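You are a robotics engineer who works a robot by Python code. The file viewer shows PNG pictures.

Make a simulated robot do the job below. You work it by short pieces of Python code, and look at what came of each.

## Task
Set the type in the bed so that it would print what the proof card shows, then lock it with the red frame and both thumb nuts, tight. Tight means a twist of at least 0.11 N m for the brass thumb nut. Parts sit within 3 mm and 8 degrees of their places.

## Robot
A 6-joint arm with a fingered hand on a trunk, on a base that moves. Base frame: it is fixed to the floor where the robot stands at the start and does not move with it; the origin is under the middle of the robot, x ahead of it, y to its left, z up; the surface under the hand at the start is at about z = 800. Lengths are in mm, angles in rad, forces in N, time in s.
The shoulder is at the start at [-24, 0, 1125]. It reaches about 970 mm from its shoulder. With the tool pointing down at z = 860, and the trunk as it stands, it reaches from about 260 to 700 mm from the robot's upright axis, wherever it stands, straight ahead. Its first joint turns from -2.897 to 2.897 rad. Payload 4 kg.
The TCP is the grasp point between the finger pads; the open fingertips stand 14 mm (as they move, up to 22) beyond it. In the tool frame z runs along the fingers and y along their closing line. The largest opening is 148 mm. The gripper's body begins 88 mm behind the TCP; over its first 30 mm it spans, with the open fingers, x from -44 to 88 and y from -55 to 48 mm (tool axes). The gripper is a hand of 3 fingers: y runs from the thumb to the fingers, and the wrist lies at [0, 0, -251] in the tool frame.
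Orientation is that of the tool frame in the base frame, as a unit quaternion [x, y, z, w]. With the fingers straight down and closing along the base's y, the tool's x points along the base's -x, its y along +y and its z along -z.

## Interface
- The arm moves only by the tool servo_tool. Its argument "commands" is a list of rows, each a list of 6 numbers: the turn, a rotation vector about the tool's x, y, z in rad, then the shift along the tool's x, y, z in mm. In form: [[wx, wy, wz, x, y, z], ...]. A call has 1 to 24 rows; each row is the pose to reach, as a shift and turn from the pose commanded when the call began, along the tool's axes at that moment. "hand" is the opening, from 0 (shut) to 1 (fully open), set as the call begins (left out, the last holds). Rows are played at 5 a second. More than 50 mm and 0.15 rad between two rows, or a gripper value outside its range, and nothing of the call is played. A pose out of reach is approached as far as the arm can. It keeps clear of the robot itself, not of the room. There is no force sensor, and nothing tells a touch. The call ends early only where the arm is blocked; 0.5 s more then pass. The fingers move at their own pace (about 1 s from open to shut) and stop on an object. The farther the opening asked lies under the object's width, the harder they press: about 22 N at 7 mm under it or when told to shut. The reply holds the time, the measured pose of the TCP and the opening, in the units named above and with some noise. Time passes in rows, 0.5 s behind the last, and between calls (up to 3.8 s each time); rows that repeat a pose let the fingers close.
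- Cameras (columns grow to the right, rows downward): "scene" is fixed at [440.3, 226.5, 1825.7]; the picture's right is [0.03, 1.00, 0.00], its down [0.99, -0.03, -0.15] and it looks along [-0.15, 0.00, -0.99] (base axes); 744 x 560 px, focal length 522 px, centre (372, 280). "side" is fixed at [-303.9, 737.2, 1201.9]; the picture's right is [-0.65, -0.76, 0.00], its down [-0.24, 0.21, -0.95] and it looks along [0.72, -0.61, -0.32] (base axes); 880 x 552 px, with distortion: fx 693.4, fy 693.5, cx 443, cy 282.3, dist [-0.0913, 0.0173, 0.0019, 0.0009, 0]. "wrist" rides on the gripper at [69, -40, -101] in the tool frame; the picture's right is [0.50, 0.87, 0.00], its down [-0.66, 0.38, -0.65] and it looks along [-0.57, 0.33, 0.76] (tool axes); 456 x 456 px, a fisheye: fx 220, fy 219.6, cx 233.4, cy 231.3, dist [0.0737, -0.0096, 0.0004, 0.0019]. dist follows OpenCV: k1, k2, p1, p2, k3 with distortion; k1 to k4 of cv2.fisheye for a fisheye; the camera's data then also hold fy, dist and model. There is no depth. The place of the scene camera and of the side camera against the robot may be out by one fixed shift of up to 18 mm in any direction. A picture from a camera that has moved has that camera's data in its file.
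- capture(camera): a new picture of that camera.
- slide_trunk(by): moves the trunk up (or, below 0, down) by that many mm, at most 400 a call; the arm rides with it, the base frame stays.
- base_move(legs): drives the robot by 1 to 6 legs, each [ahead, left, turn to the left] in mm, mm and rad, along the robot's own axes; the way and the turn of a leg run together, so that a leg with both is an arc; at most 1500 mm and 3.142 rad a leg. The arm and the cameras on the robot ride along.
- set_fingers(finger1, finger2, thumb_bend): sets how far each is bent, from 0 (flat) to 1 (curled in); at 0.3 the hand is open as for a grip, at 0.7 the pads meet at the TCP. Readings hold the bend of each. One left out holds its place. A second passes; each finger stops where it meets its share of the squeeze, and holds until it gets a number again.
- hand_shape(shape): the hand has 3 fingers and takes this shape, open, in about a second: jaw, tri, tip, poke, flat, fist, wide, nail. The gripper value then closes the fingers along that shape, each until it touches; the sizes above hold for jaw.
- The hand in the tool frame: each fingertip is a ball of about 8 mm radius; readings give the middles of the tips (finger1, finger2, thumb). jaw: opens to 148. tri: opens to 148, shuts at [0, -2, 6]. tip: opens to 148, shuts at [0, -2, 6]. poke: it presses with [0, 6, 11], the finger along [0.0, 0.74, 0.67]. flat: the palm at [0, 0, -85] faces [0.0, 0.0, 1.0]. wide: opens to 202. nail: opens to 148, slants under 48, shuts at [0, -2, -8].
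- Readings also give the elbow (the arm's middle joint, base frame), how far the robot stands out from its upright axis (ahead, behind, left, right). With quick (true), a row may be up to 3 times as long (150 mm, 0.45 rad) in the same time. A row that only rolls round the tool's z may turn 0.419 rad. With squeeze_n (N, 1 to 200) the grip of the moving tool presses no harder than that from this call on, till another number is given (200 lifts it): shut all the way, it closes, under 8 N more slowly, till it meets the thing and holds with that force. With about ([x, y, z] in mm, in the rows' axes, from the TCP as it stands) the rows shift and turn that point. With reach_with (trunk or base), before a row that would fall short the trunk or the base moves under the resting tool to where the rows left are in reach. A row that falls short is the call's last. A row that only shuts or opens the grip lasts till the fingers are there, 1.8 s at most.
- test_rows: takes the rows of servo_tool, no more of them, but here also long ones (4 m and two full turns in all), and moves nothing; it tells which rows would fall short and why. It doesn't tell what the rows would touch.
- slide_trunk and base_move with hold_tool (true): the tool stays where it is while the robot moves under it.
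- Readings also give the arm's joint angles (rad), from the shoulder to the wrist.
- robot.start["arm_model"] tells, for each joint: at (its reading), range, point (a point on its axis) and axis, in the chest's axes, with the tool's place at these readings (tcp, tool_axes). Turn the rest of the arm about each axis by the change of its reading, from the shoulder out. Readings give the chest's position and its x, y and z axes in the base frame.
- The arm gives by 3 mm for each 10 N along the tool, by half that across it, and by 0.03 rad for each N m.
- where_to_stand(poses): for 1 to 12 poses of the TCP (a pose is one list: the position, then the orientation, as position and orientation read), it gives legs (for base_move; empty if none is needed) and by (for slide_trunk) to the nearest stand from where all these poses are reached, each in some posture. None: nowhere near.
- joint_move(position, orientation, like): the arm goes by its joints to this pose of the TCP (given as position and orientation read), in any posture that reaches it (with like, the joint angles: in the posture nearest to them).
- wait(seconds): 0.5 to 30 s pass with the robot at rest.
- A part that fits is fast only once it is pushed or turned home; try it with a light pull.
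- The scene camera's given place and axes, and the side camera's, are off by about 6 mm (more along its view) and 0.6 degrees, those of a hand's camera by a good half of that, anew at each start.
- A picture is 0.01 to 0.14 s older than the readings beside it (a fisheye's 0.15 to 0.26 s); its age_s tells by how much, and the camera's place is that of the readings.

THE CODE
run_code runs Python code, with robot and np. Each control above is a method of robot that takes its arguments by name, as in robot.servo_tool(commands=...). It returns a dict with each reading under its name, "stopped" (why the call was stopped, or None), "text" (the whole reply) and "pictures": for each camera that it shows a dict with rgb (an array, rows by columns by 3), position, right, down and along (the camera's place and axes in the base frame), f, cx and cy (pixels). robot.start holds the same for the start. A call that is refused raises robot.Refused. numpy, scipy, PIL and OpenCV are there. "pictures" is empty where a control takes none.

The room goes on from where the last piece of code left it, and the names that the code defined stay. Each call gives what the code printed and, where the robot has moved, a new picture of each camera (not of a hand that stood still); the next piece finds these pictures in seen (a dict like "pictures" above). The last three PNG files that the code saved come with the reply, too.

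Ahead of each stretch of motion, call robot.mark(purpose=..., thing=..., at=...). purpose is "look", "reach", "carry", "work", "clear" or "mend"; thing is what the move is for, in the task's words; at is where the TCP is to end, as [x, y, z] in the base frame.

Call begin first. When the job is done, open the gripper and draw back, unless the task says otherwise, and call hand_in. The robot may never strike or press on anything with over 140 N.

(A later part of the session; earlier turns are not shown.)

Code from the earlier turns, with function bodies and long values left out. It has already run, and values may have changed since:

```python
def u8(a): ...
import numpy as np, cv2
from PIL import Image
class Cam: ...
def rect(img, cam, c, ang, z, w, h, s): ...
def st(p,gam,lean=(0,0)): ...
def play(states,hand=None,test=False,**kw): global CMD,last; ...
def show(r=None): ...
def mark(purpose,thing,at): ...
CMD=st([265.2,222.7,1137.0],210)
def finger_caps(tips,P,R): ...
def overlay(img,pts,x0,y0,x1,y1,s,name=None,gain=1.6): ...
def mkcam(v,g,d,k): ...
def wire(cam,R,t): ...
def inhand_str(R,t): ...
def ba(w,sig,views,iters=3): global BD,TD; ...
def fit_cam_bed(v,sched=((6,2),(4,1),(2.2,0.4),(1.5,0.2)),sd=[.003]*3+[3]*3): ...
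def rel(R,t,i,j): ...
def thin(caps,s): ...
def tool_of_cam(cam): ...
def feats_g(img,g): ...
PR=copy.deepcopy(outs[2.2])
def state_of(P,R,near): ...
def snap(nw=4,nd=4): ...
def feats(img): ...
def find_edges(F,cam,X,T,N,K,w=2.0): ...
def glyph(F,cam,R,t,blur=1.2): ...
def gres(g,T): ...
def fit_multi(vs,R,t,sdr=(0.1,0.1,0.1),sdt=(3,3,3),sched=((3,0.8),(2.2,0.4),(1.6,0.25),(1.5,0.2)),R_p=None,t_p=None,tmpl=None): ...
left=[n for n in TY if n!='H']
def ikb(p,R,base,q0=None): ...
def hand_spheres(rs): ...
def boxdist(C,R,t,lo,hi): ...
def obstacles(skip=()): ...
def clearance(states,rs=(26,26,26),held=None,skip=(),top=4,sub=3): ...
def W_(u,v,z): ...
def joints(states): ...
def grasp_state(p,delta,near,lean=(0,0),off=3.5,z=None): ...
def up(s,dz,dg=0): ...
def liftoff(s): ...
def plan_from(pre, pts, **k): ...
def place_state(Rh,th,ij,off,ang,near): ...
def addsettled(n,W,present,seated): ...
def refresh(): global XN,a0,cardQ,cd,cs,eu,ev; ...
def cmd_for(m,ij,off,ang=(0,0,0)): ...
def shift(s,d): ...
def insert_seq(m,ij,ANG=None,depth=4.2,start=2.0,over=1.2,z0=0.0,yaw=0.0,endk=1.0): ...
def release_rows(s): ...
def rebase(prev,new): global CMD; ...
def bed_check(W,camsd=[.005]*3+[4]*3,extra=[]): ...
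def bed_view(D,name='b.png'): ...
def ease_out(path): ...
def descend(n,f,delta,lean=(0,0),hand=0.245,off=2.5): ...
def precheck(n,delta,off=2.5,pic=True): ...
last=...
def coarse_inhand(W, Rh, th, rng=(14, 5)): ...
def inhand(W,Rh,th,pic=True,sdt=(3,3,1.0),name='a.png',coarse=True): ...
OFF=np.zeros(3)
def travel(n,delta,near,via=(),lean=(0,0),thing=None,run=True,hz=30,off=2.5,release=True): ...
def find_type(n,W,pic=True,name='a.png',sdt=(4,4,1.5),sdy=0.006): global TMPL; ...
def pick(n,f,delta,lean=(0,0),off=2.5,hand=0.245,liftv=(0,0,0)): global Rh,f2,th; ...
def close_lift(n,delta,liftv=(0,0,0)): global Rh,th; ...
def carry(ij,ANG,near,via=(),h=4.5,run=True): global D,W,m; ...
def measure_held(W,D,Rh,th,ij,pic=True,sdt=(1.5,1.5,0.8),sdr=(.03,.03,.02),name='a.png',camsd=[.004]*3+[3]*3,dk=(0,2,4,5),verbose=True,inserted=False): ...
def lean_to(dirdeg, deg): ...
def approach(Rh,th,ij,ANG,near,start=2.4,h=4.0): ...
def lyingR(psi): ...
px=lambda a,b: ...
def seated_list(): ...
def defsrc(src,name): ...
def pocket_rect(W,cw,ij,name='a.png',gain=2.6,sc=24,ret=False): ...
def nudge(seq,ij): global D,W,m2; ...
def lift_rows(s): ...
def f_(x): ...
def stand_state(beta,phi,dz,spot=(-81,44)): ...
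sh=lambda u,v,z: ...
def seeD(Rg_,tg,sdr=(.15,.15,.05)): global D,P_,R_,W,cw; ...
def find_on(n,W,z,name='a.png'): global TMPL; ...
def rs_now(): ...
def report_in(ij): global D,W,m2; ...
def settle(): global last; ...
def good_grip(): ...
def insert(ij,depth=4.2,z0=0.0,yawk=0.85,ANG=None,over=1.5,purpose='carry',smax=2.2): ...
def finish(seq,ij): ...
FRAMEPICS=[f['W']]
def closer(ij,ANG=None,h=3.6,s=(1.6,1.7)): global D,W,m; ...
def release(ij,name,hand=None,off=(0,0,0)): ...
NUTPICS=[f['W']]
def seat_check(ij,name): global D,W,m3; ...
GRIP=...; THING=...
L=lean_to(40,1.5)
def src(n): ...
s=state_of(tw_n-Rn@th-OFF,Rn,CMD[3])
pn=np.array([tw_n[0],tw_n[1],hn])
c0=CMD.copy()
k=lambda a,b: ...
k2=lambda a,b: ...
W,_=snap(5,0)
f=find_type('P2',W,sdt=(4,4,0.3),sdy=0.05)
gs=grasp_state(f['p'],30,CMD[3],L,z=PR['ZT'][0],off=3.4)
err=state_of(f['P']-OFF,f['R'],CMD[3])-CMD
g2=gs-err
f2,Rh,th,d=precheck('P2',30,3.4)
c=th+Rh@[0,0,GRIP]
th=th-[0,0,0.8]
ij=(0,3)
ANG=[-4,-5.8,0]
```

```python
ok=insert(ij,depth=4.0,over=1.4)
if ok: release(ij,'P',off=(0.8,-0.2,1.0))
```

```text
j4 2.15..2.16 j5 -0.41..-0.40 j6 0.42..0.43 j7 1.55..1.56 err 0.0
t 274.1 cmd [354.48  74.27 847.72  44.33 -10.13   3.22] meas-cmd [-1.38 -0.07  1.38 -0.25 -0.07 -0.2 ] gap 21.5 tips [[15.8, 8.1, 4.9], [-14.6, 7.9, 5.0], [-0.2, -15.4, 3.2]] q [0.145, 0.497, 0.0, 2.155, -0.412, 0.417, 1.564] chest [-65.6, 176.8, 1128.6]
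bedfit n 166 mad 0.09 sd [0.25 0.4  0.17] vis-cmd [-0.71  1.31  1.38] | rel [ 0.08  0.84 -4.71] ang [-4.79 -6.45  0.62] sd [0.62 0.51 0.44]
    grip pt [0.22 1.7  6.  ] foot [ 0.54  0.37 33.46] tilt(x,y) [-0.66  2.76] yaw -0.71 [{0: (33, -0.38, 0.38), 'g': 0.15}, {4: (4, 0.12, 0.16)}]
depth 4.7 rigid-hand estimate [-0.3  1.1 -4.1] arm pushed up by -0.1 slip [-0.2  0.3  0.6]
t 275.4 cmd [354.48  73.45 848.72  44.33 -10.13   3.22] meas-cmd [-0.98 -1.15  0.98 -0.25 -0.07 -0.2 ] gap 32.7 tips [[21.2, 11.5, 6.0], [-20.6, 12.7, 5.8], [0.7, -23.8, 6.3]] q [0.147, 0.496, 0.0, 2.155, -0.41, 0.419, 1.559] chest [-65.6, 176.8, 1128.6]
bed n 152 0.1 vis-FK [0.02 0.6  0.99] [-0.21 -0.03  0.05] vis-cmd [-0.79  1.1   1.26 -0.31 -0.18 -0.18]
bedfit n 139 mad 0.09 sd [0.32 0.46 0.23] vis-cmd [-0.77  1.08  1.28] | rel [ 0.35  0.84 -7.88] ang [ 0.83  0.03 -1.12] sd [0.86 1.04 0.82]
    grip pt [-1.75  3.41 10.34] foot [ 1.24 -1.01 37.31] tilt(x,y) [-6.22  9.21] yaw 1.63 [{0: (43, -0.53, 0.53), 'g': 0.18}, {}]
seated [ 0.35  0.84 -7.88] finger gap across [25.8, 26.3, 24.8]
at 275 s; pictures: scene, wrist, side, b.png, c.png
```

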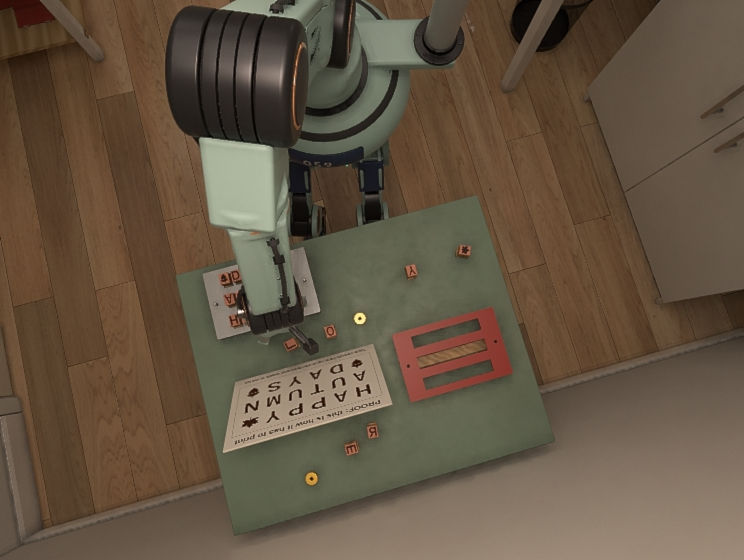

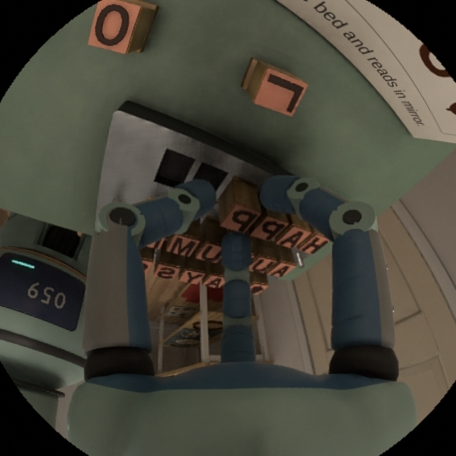

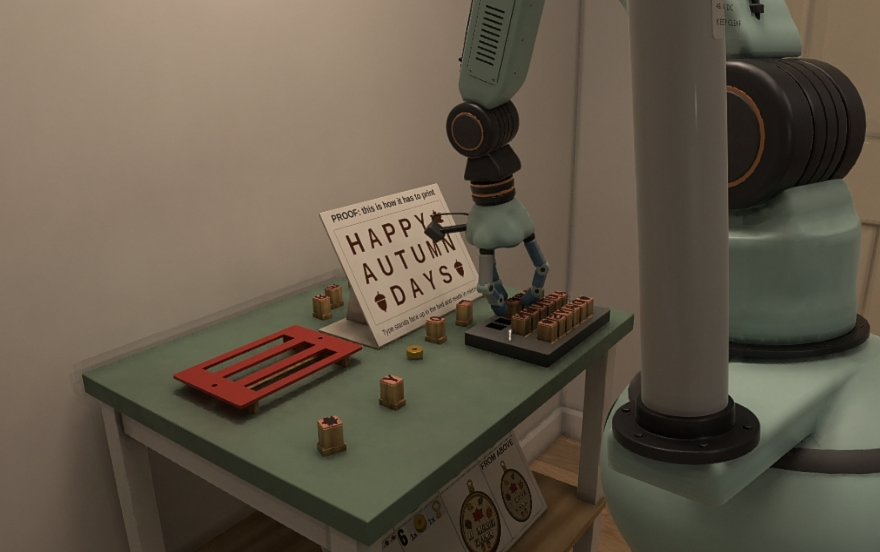

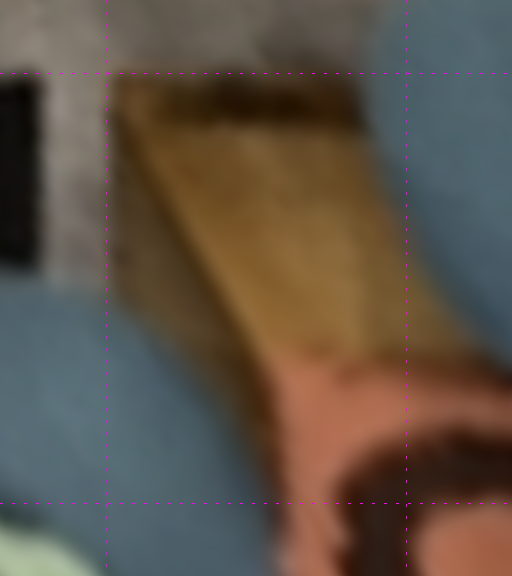

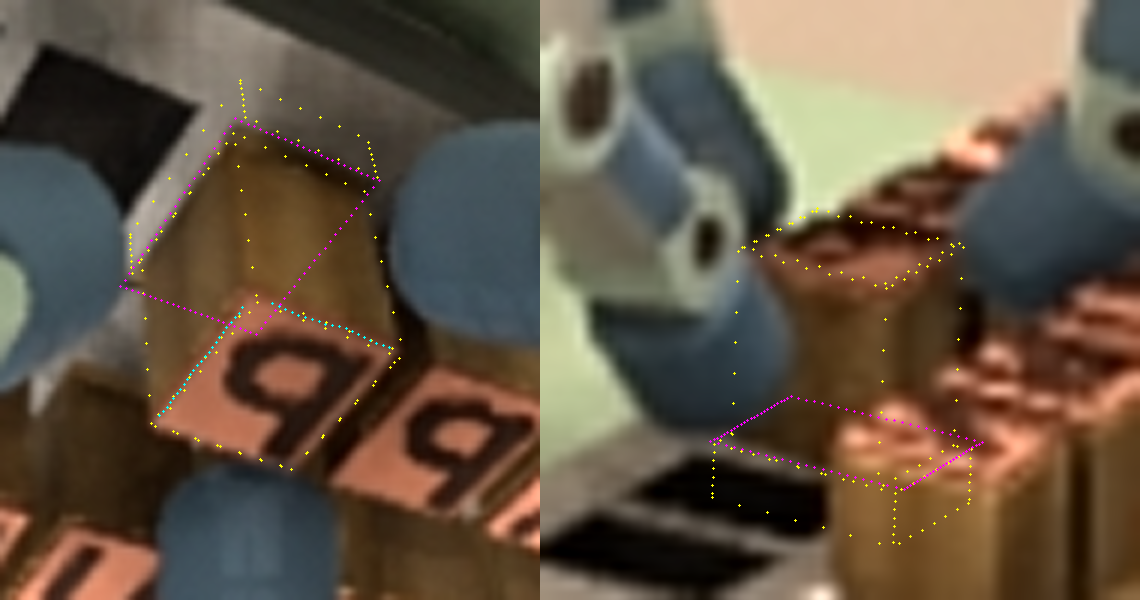

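```python
THING='type Y'; L=lean_to(40,1.5)
travel('Y1',30,43,lean=L,hz=29,off=3.3,run=False)
f=travel('Y1',30,43,lean=L,hz=29,off=3.3)
```

```text
Y1 gamma 43 13 [('(0, 3)', (17.8, 0.0, 19)), ('(0, 2)', (18.1, 0.0, 19)), ('Y1', (18.8, 11.0, 0)), ('(1, 3)', (19.2, 0.0, 19))] j4 2.15..2.33 j5 -0.39..-0.04 j6 0.35..0.46 j7 1.17..2.01 err 0.0 | grasp [('leaf', (43.0, 1.0, 46)), ('frame', (64.4, 1.0, 7)), ('nut1', (86.9, 1.0, 5))]
Y1 gamma 43 13 [('(0, 3)', (17.8, 0.0, 19)), ('(0, 2)', (18.1, 0.0, 19)), ('Y1', (18.8, 11.0, 0)), ('(1, 3)', (19.2, 0.0, 19))] j4 2.15..2.33 j5 -0.39..-0.04 j6 0.35..0.46 j7 1.17..2.01 err 0.0 | grasp [('leaf', (43.0, 1.0, 46)), ('frame', (64.4, 1.0, 7)), ('nut1', (86.9, 1.0, 5))]
t 278.3 cmd [280.91 338.96 864.82  42.72  -0.96   1.15] meas-cmd [ 0.49  0.34 -0.12 -0.09  0.04 -0.1 ] gap 33.7 tips [[21.2, 11.5, 6.0], [-20.6, 12.7, 5.8], [0.2, -25.6, 5.6]] q [-0.482, 0.4, 0.0, 2.306, -0.197, 0.349, 2.014] chest [-65.6, 176.9, 1128.6]
Y1 found vs map [ 0.37 -0.15 -0.46] 0.04 {0: (39, -0.39, 0.39), 1: (37, 0.41, 0.41), 2: (52, 0.35, 0.35), 4: (56, 0.06, 0.19), 5: (10, 0.3, 0.3)} | vis tool-cmd [0.86 1.86 1.05]
at 278 s; pictures: scene, wrist, side, a.png, b.png
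```

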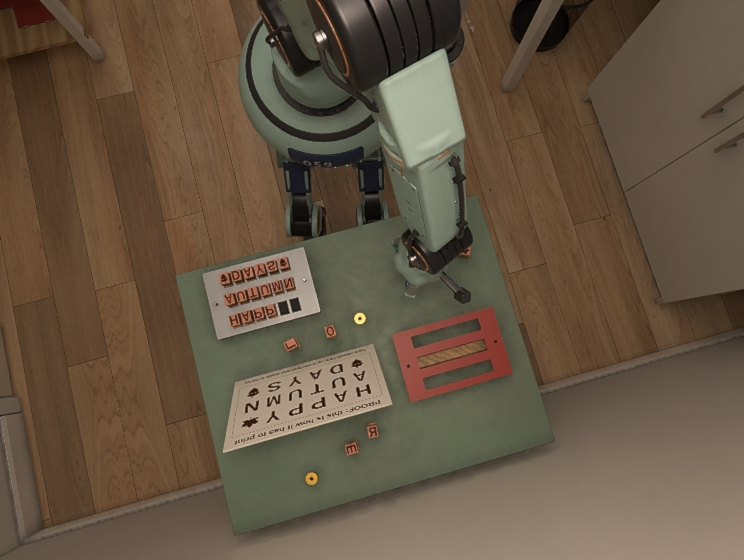

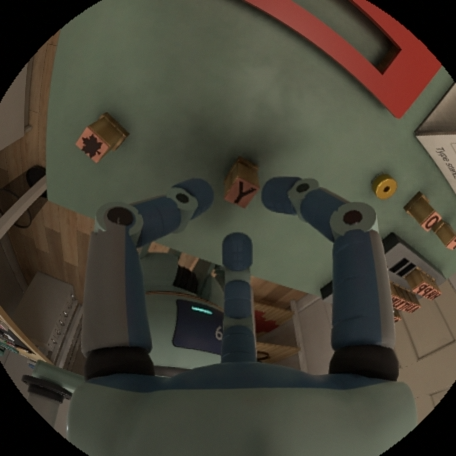

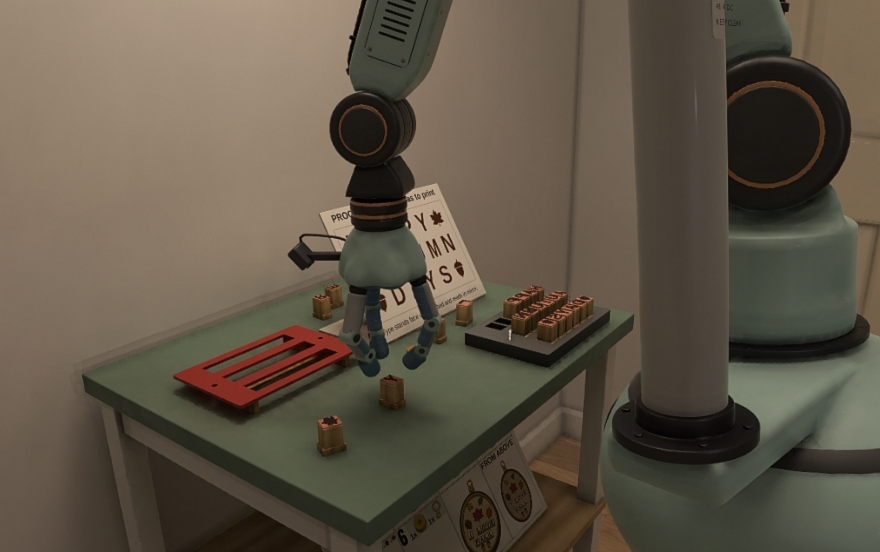

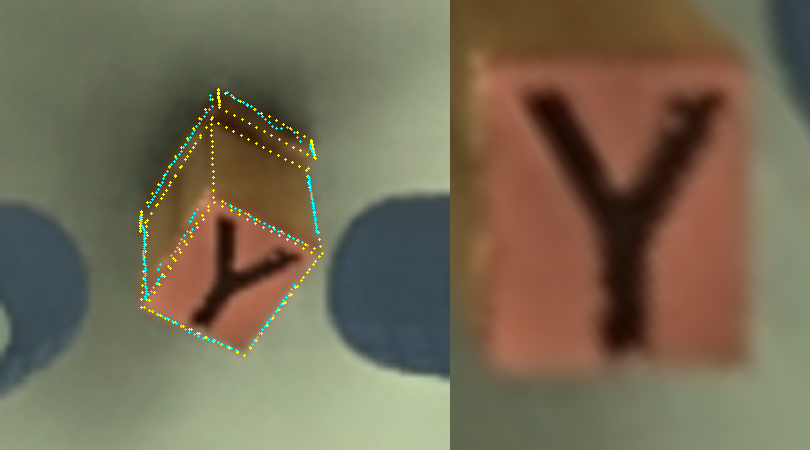

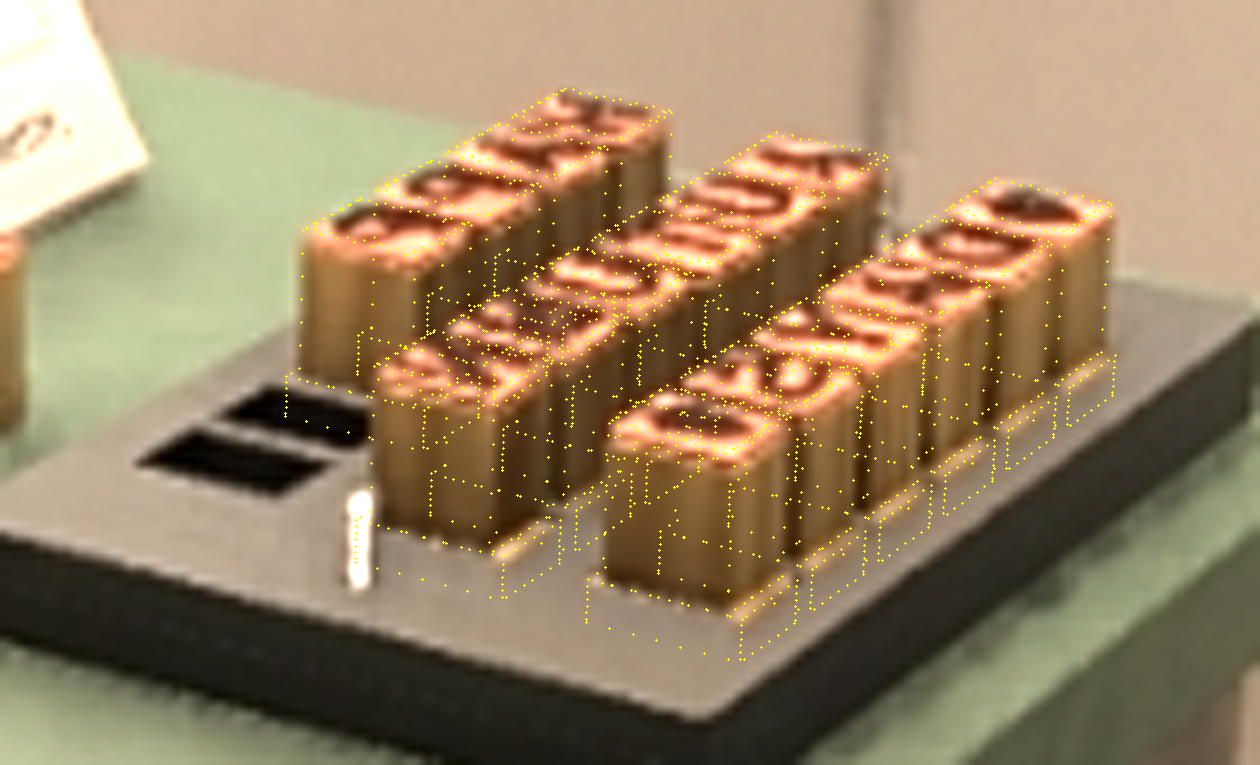

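```python
print(type(FRAMEPICS),len(FRAMEPICS),type(NUTPICS),len(NUTPICS))
FRAMEPICS.append(f['W']); NUTPICS.append(f['W'])
if pick('Y1',f,30,lean=L,off=3.3) and good_grip():
    th=th-[0,0,0.8]; ij=(0,4); ANG=[-4,-5.8,0]
    carry(ij,ANG,44,via=[st(W_(-170,355,895),43)],h=4.6)
```

```text
<class 'list'> 3 <class 'list'> 2
descend clearance [('table', (19.9, 4.0, 0)), ('leaf', (44.3, 4.0, 46)), ('frame', (65.0, 4.0, 8))]
Y1 found vs map [ 1.85  0.96 -0.75] 0.12 {0: (40, -0.31, 0.31), 1: (43, 0.77, 0.77), 2: (52, 0.6, 0.61), 4: (33, 0.12, 0.2), 5: (10, 0.15, 0.15)} | vis tool-cmd [0.14 1.34 0.83]
grip pt [2.6  2.1  8.29] foot [ 3.19  1.82 35.78] tilt(x,y) [-1.23  0.57] yaw -0.19 | miss [ 2.19  1.63 -0.52  0.2 ]
t 280.8 cmd [281.74 337.92 874.55  42.83  -0.96   1.15] meas-cmd [ 0.16 -0.82  1.25 -0.2   0.15 -0.09] gap 22.2 tips [[15.7, 7.0, 4.6], [-15.5, 7.3, 5.0], [0.1, -15.2, 4.0]] q [-0.475, 0.37, 0.0, 2.309, -0.183, 0.372, 1.993] chest [-65.6, 176.9, 1128.6]
offset 2.8 hand 0.056
coarse 0.91 (6, 0, array([-1.5, -2. ,  0. ]))
in hand grip pt [-1.36  1.41  6.57] foot [ 0.51  0.02 33.97] tilt(x,y) [-3.88  2.89] yaw -0.48 {0: (28, -0.96, 0.96), 1: (25, -0.16, 0.27), 2: (45, -0.02, 0.07), 'g': 0.22} [0.24, 0.24, 0.24]
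grip ok 4.8 [-1.5  1.5  4.8]
11 [('(0, 3)', (2.3, 10.0, 0)), ('(1, 4)', (9.2, 10.0, 20)), ('(1, 3)', (10.5, 10.0, 21)), ('(1, 5)', (13.3, 6.3, 64))] j4 2.15..2.35 j5 -0.38..-0.11 j6 0.37..0.55 j7 1.54..1.92 err 0.0 | inserted [('(0, 3)', (1.2, 0.0, 20)), ('(1, 4)', (5.1, 0.0, 22)), ('(1, 3)', (6.3, 0.0, 23))] open [('(0, 3)', (1.7, 0.0, 19)), ('(1, 4)', (2.3, 0.0, 20))]
t 283.8 cmd [346.98  95.25 858.08  43.39 -10.32   5.58] meas-cmd [-1.38 -1.35  0.02 -0.23  0.1  -0.17] gap 22.3 tips [[15.7, 7.0, 4.6], [-16.4, 7.7, 5.2], [0.4, -15.3, 4.7]] q [0.091, 0.475, 0.0, 2.159, -0.38, 0.483, 1.593] chest [-65.6, 176.8, 1128.6]
bedfit n 140 mad 0.07 sd [0.46 0.5  0.22] vis-cmd [-1.37  1.38 -0.22] | rel [-0.68 -2.8   5.81] ang [-6.71 -6.75 -0.38] sd [0.1  0.11 0.12]
    grip pt [0.33 0.97 4.18] foot [ 0.78  0.01 31.66] tilt(x,y) [-0.96  1.99] yaw -0.53 [{0: (34, -0.45, 0.45), 6: (2, -0.07, 0.07), 7: (40, 0.01, 0.09), 'g': 0.18}, {4: (2, -0.41, 0.41), 5: (3, 0.08, 0.17), 7: (16, 0.06, 0.2)}]
at 284 s; pictures: scene, wrist, side, b.png, a.png
```

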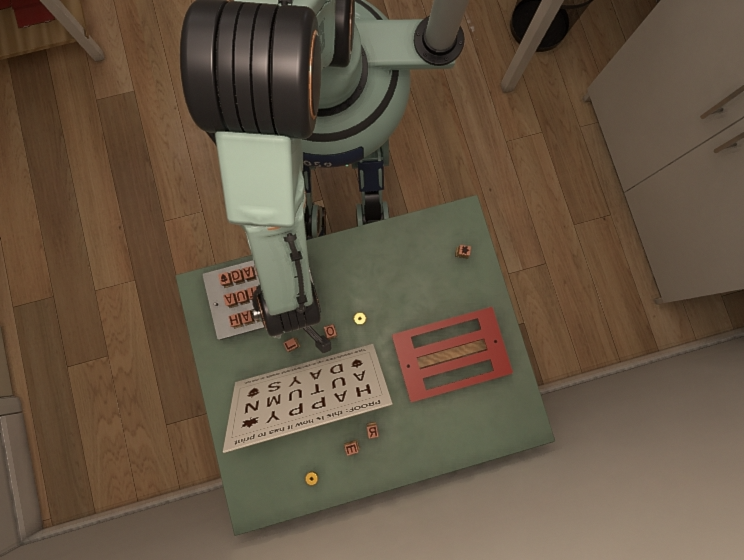

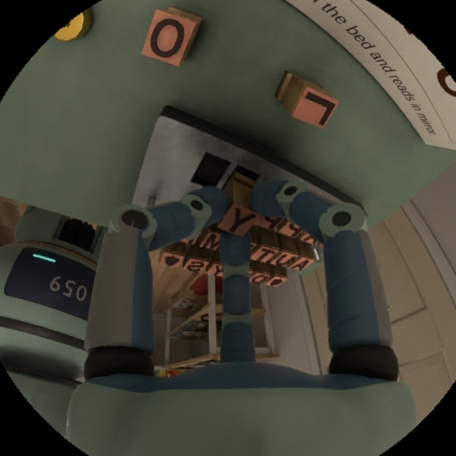

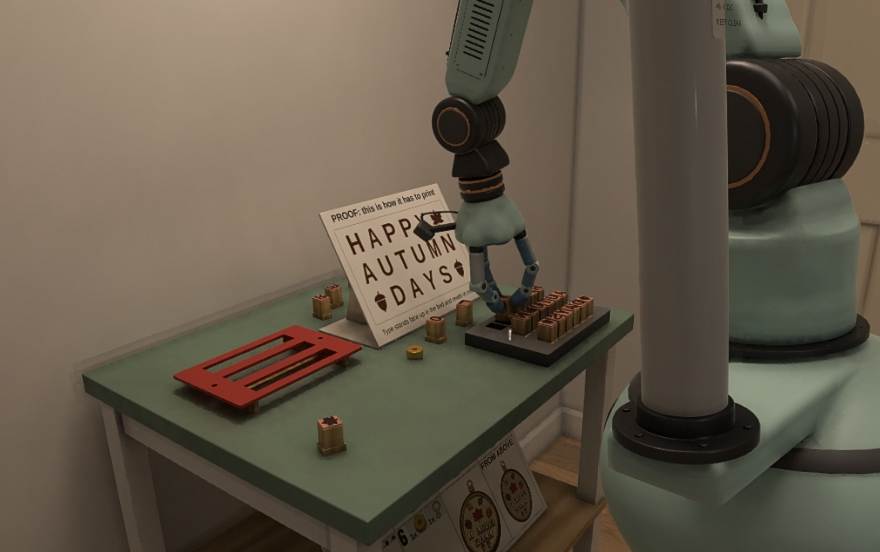

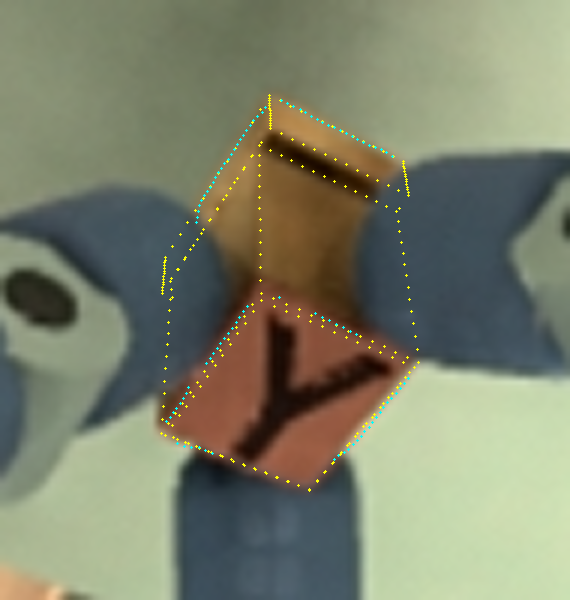

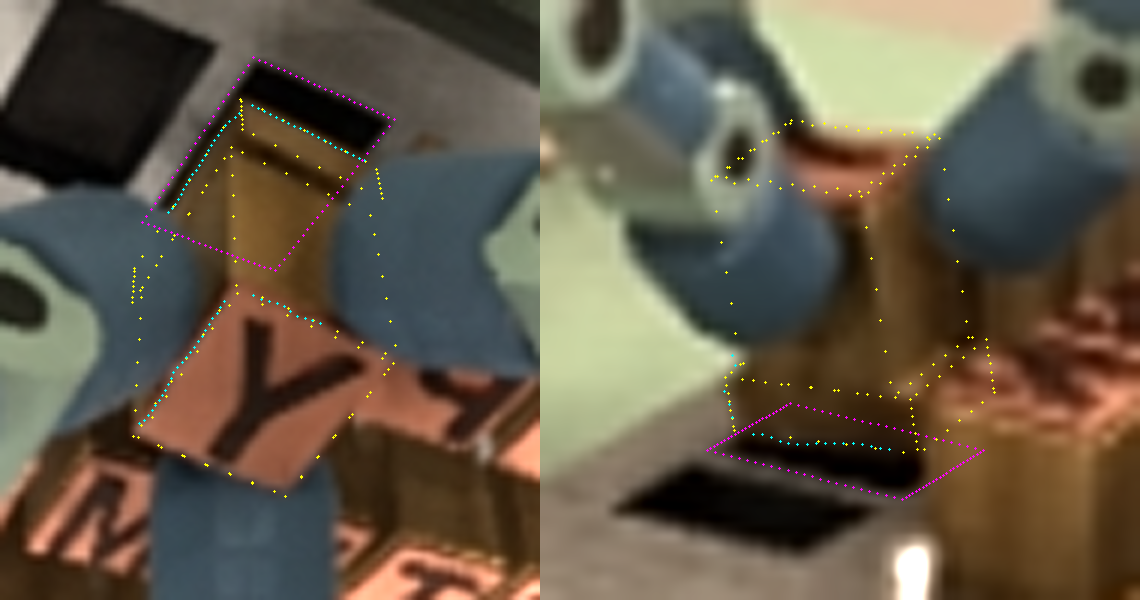

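```python
ok=insert(ij,depth=4.0,over=1.4,ANG=[-5.4,-6.3,0])
if ok: release(ij,'Y',off=(0.5,-0.2,1.0))
```

```text
j4 2.16..2.17 j5 -0.38..-0.38 j6 0.44..0.45 j7 1.57..1.59 err 0.0
t 286.3 cmd [349.31  95.05 848.39  43.75  -9.58   4.39] meas-cmd [-1.51 -0.35  0.31 -0.15 -0.17 -0.12] gap 22.1 tips [[16.0, 8.0, 6.3], [-16.4, 7.7, 5.2], [0.4, -15.3, 4.7]] q [0.098, 0.496, 0.0, 2.161, -0.391, 0.442, 1.595] chest [-65.7, 176.8, 1128.6]
bedfit n 96 mad 0.08 sd [0.46 0.51 0.25] vis-cmd [-0.46  1.01 -0.06] | rel [ 0.05 -0.05 -4.23] ang [-6.59 -4.34  0.59] sd [0.78 0.94 0.8 ]
    grip pt [-0.03  1.41  4.68] foot [-0.02 -0.61 32.1 ] tilt(x,y) [-0.02  4.21] yaw -1.27 [{0: (34, -0.64, 0.64), 'g': 0.19}, {}]
depth 4.2 rigid-hand estimate [ 0.6  0.8 -3.8] arm pushed up by 0.2 slip [-0.8 -0.6  0.4]
t 287.7 cmd [349.24  94.52 849.39  43.75  -9.58   4.39] meas-cmd [ 0.16 -2.12 -0.29 -0.15 -0.17 -0.12] gap 32.2 tips [[21.1, 11.6, 6.2], [-20.9, 12.1, 5.1], [-0.1, -24.4, 5.6]] q [0.099, 0.494, 0.0, 2.161, -0.389, 0.442, 1.592] chest [-65.6, 176.8, 1128.6]
bed n 95 0.09 vis-FK [ 0.17 -0.55  1.03] [-0.07 -0.03 -0.03] vis-cmd [-0.37  0.49 -0.   -0.18 -0.32 -0.01]
bedfit n 82 mad 0.08 sd [0.48 0.52 0.29] vis-cmd [-0.39  0.48 -0.06] | rel [ 1.81 -1.12 -9.28] ang [ 0.01 -1.23  1.26] sd [0.81 0.97 0.74]
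    grip pt [-3.26  2.76 11.15] foot [-0.1  -0.75 38.25] tilt(x,y) [-6.59  7.31] yaw -1.26 [{0: (41, -0.63, 0.63), 'g': 0.22}, {}]
seated [ 1.81 -1.12 -9.28] finger gap across [26.0, 26.0, 25.8]
at 288 s; pictures: scene, wrist, side, b.png, c.png
```

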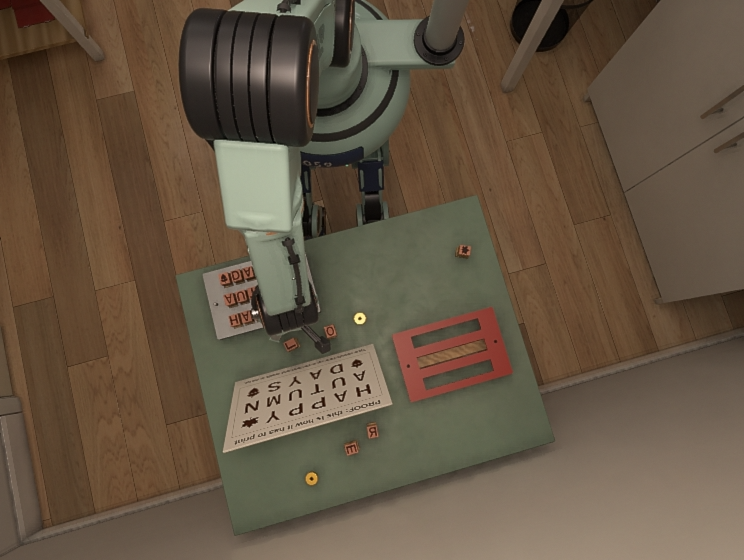

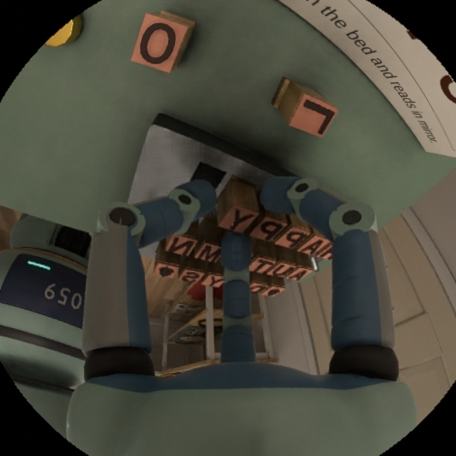

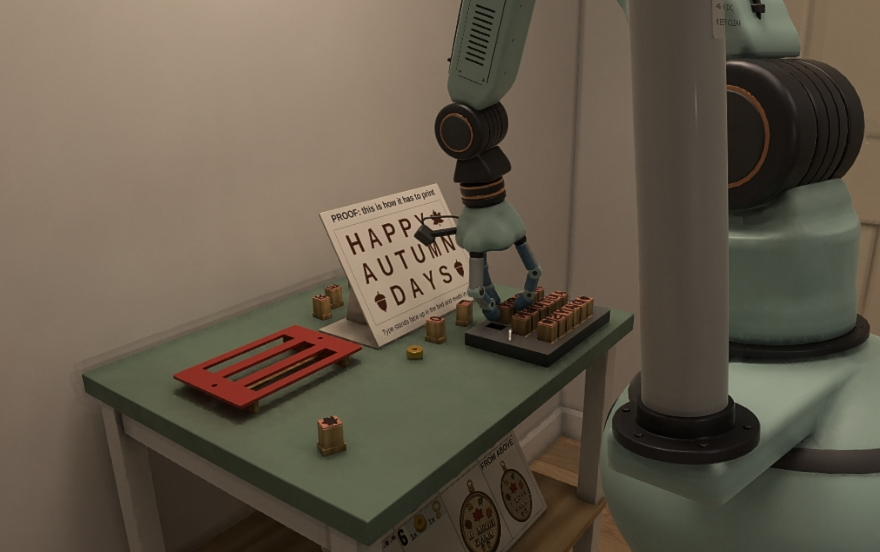

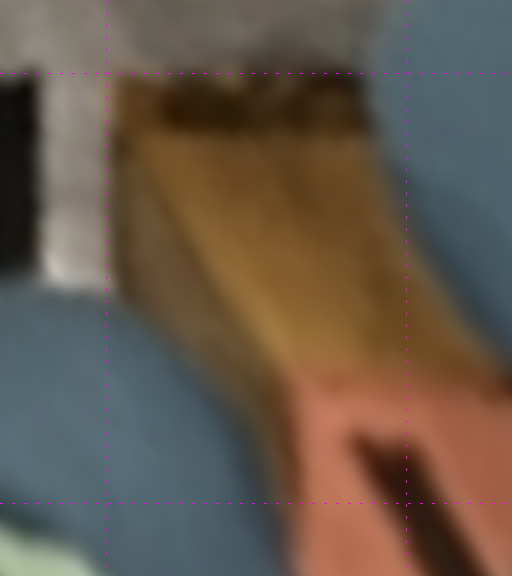

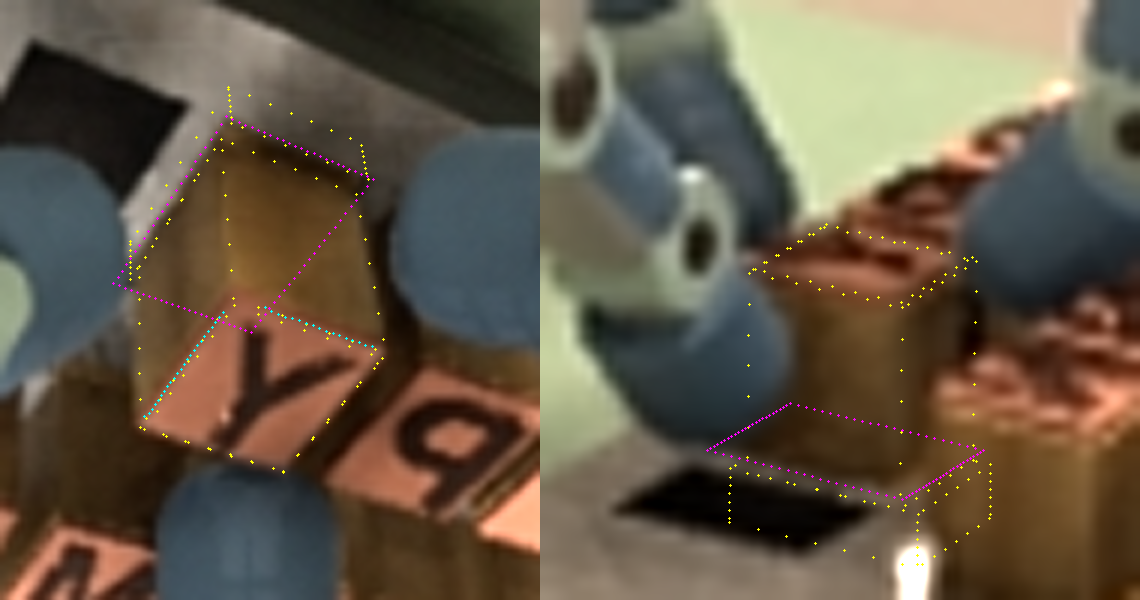

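```python
THING='leaf ornament type'; L=lean_to(60,1.5)
f=travel('leaf',30,110,lean=L,hz=29,off=3.3)
```

```text
leaf gamma 109 15 [('(0, 4)', (18.1, 0.0, 0)), ('(0, 3)', (18.3, 0.0, 0)), ('leaf', (18.5, 13.0, 0)), ('(1, 4)', (19.9, 0.0, 19))] j4 2.16..2.35 j5 -0.37..-0.05 j6 0.39..0.47 j7 1.15..1.56 err 0.0 | grasp [('frame', (78.5, 1.0, 8)), ('nut1', (176.4, 1.0, 30)), ('card', (203.9, 1.0, 30))]
t 290.7 cmd [241.32 440.32 864.82 109.45  -1.3    0.75] meas-cmd [-0.32 -1.02 -0.52 -0.16 -0.03 -0.22] gap 32.2 tips [[21.1, 11.6, 6.2], [-20.9, 12.1, 5.1], [-0.1, -24.4, 5.6]] q [-0.766, 0.456, 0.0, 2.225, -0.262, 0.4, 1.192] chest [-65.5, 176.9, 1128.6]
leaf found vs map [ 2.27  1.53 -0.26] -0.25 {0: (29, -0.57, 0.57), 1: (32, 0.57, 0.57), 2: (50, 0.36, 0.38), 4: (56, 0.02, 0.21), 5: (10, 0.02, 0.05)} | vis tool-cmd [ 0.2  -0.67  0.47]
at 291 s; pictures: scene, wrist, side, a.png, b.png
```

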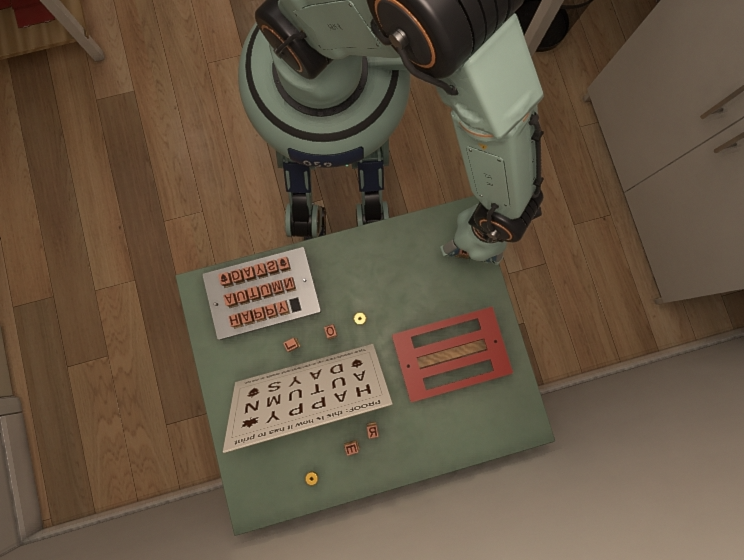

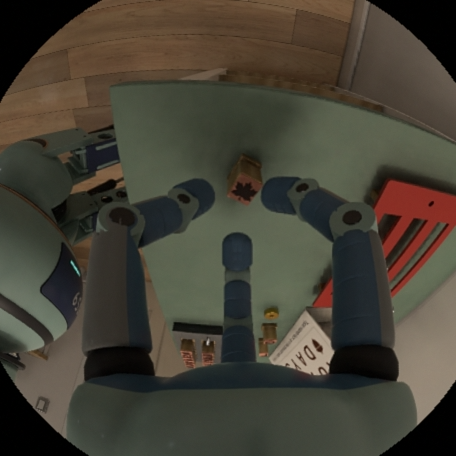

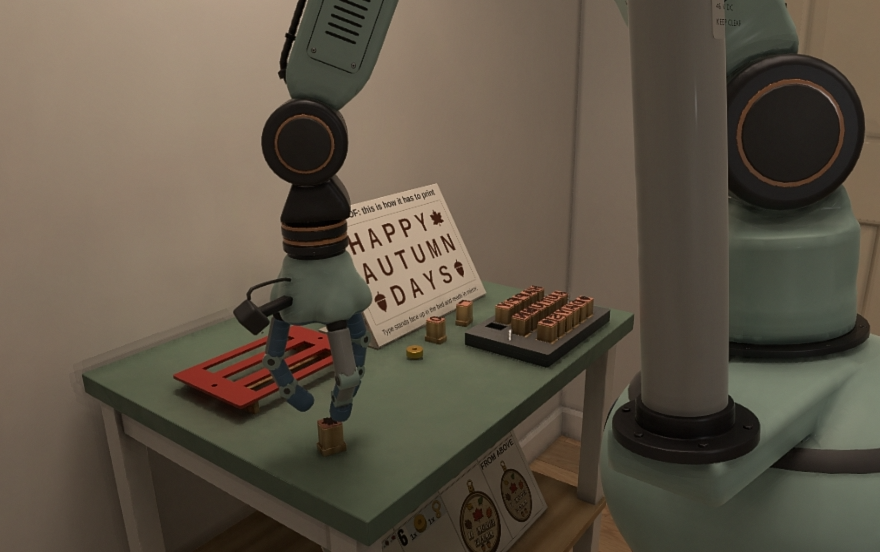

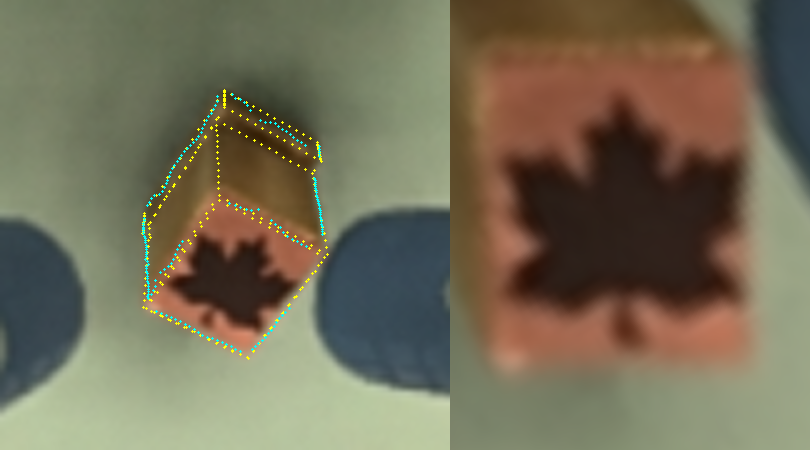

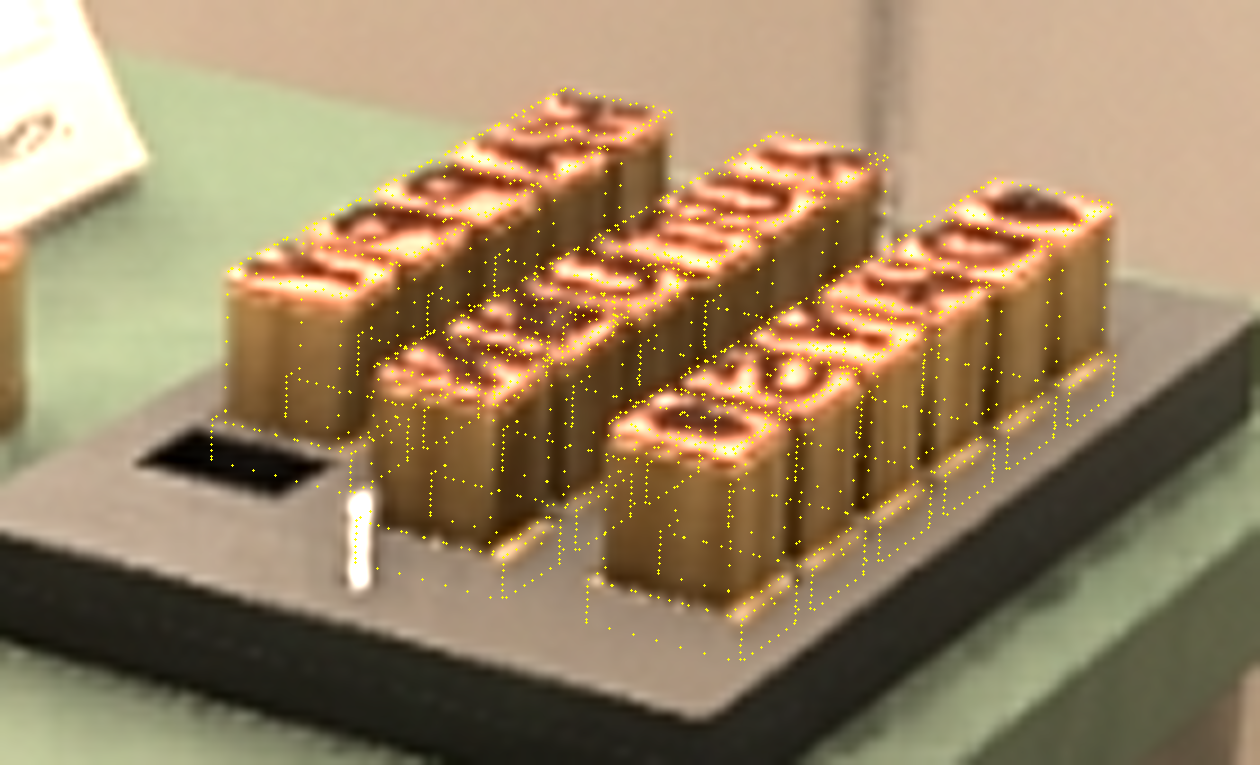

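```python
W,_=snap(6,0); f=find_type('leaf',W,sdt=(4,4,0.3)); FRAMEPICS.append(W)
if pick('leaf',f,30,lean=L,off=3.3) and good_grip():
    th=th-[0,0,1.0]; ij=(0,5); ANG=[-4,-5.8,0]
    carry(ij,ANG,44,via=[st(W_(-220,355,897),75)],h=4.6)
```

```text
leaf found vs map [ 2.3   1.45 -0.27] -0.2 {0: (28, -0.67, 0.67), 1: (32, 0.65, 0.65), 2: (52, 0.37, 0.41), 4: (56, 0.02, 0.2), 5: (10, -0.07, 0.08)} | vis tool-cmd [ 0.2  -0.67  0.47]
descend clearance [('table', (20.2, 4.0, 0)), ('frame', (76.2, 4.0, 8)), ('nut1', (177.1, 4.0, 30))]
leaf found vs map [ 0.25  2.27 -0.81] 0.44 {0: (35, -0.97, 0.97), 1: (41, 1.21, 1.21), 2: (50, 0.2, 0.25), 4: (60, 0.13, 0.15), 5: (10, 0.5, 0.5)} | vis tool-cmd [ 0.04  0.56 -0.72]
grip pt [-0.71  1.45  7.44] foot [-0.04  1.65 34.93] tilt(x,y) [-1.4  -0.42] yaw -0.66 | miss [-1.9  -0.45  0.37  0.66]
t 293.3 cmd [242.29 442.18 875.67 109.32  -1.3    0.75] meas-cmd [ 0.11 -1.28  0.23 -0.12  0.05 -0.14] gap 22.4 tips [[15.2, 7.6, 5.0], [-17.2, 8.6, 5.1], [0.1, -15.0, 3.6]] q [-0.771, 0.431, 0.0, 2.22, -0.244, 0.429, 1.178] chest [-65.5, 176.9, 1128.6]
offset 2.5 hand 0.061
coarse 0.87 (0, 0, array([-0.5, -2. ,  0. ]))
in hand grip pt [-1.87  1.74  5.43] foot [ 0.45  0.47 32.8 ] tilt(x,y) [-4.84  2.64] yaw -1.81 {0: (9, -0.87, 0.87), 1: (33, 0.24, 0.24), 2: (44, -0.03, 0.08), 'g': 0.37} [0.47, 0.4, 0.4]
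GRIP DOUBTFUL 5.5 [-2.   1.8  3.6]
at 293 s; pictures: scene, wrist, side, a.png, b.png
```

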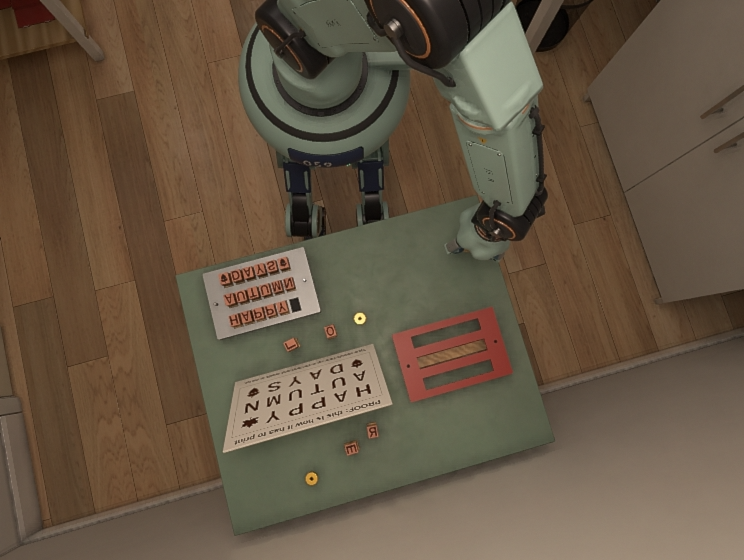

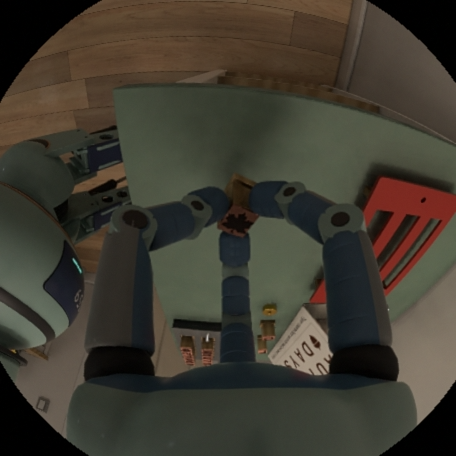

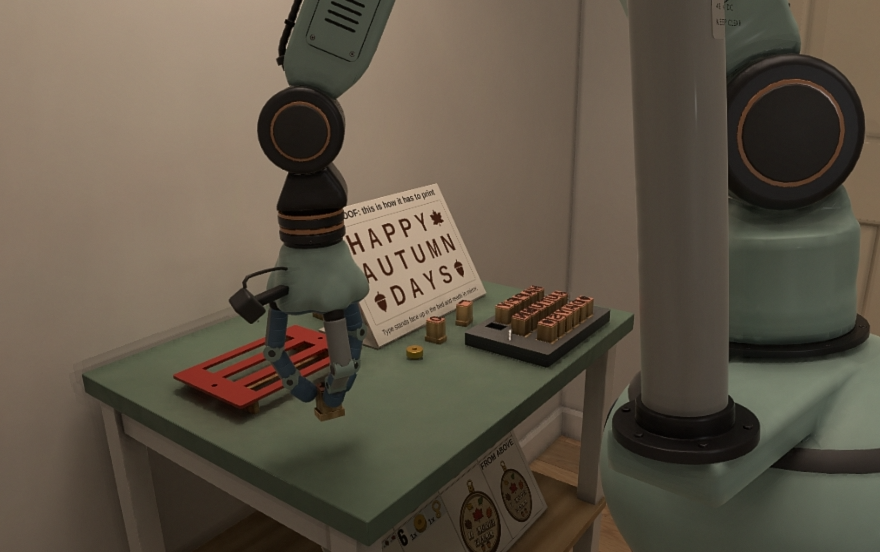

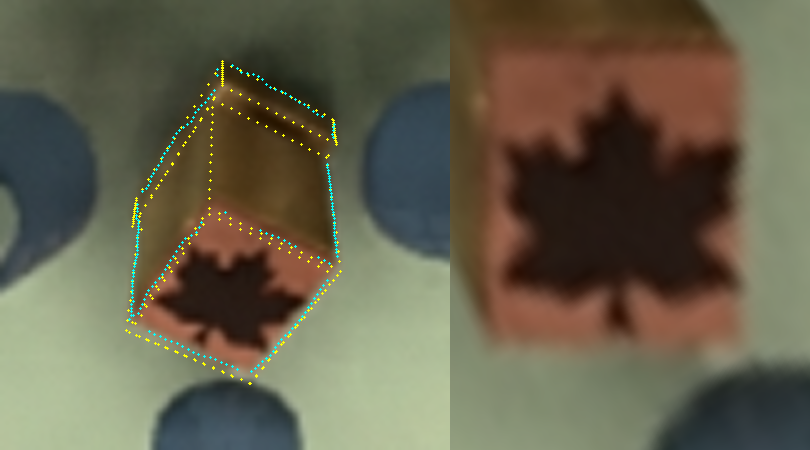

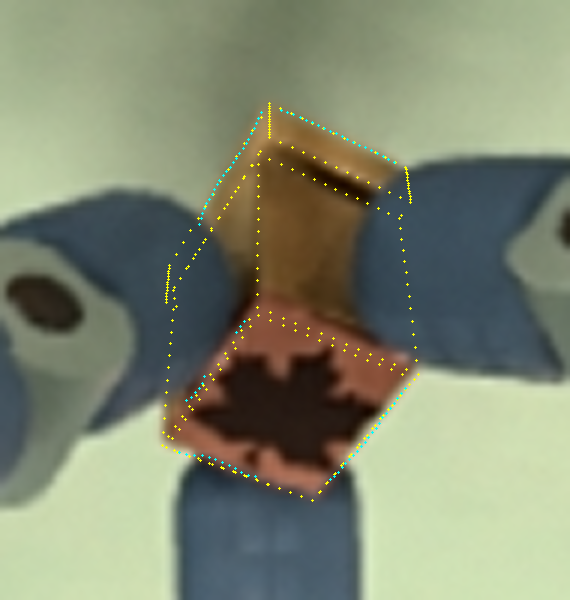

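```python
Wp=f2['W']; camp=mkcam(dict(c0=Cam(Wp),g='w'),PR['Gw'],np.zeros(6),PR['Kw']); Pp,Rp=tool_of_cam(camp); Fp=feats(Wp['rgb'])
capsp=thin(finger_caps(Wp['rd']['fingertips'],Pp,Rp)[:6],1.5)
Rw,tw,o,s=fit_multi([dict(F=Fp,cam=camp,caps=capsp,g='w',others=[],kinds=[0,1,4,5])],f2['Rw'],f2['tw'],sdr=(.004,.004,.02),sdt=(3,3,2),sched=((3,0.8),(3,0.6),(2.2,0.4),(1.6,0.25),(1.5,0.2)))
print(tw-f2['tw'],o[0]['rep'],inhand_str(Rp.T@Rw,Rp.T@(tw-Pp)))
TMPL=glyph(Fp,camp,Rw,tw); c=camp.proj(tw+[0,0,18]).astype(int); h=np.degrees(np.arctan2(Rw[1,1],Rw[0,1]))
i1=overlay(Wp['rgb'],[(wire(camp,Rw,tw),(255,255,0)),(o[0]['e'],(0,255,255))],c[0]-45,c[1]-45,c[0]+45,c[1]+45,5,gain=2)
i2=u8(1.8*rect(Wp['rgb'],camp,tw,np.radians(h-90),tw[2]+33.3,24,30,15)); Image.fromarray(np.hstack([i1,i2])).save('a.png')
W,_=snap(8,0); FRAMEPICS.append(W); Rh,th=inhand(W,Rp.T@Rw,Rp.T@(tw-Pp)-[0,0,2.0],name='b.png',sdt=(3,3,0.7)); good_grip()
```

```text
[ 0.26 -0.58 -2.49] {0: (41, -0.02, 0.18), 1: (43, -0.05, 0.34), 4: (60, 0.0, 0.08), 5: (10, 0.28, 0.29)} grip pt [-1.19  1.82  9.94] foot [-0.5   2.03 37.43] tilt(x,y) [-1.44 -0.43] yaw -0.72
coarse 0.97 (0, 0, array([ 0.5, -2. ,  0. ]))
in hand grip pt [-1.88  1.76  6.51] foot [-0.18  0.76 33.94] tilt(x,y) [-3.54  2.09] yaw -1.79 {0: (28, -0.54, 0.54), 1: (29, -0.5, 0.5), 2: (44, -0.06, 0.1), 'g': 0.18} [0.34, 0.22, 0.21]
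grip ok 4.1 [-2.   1.8  4.7]
at 293 s; pictures: a.png, b.png
```

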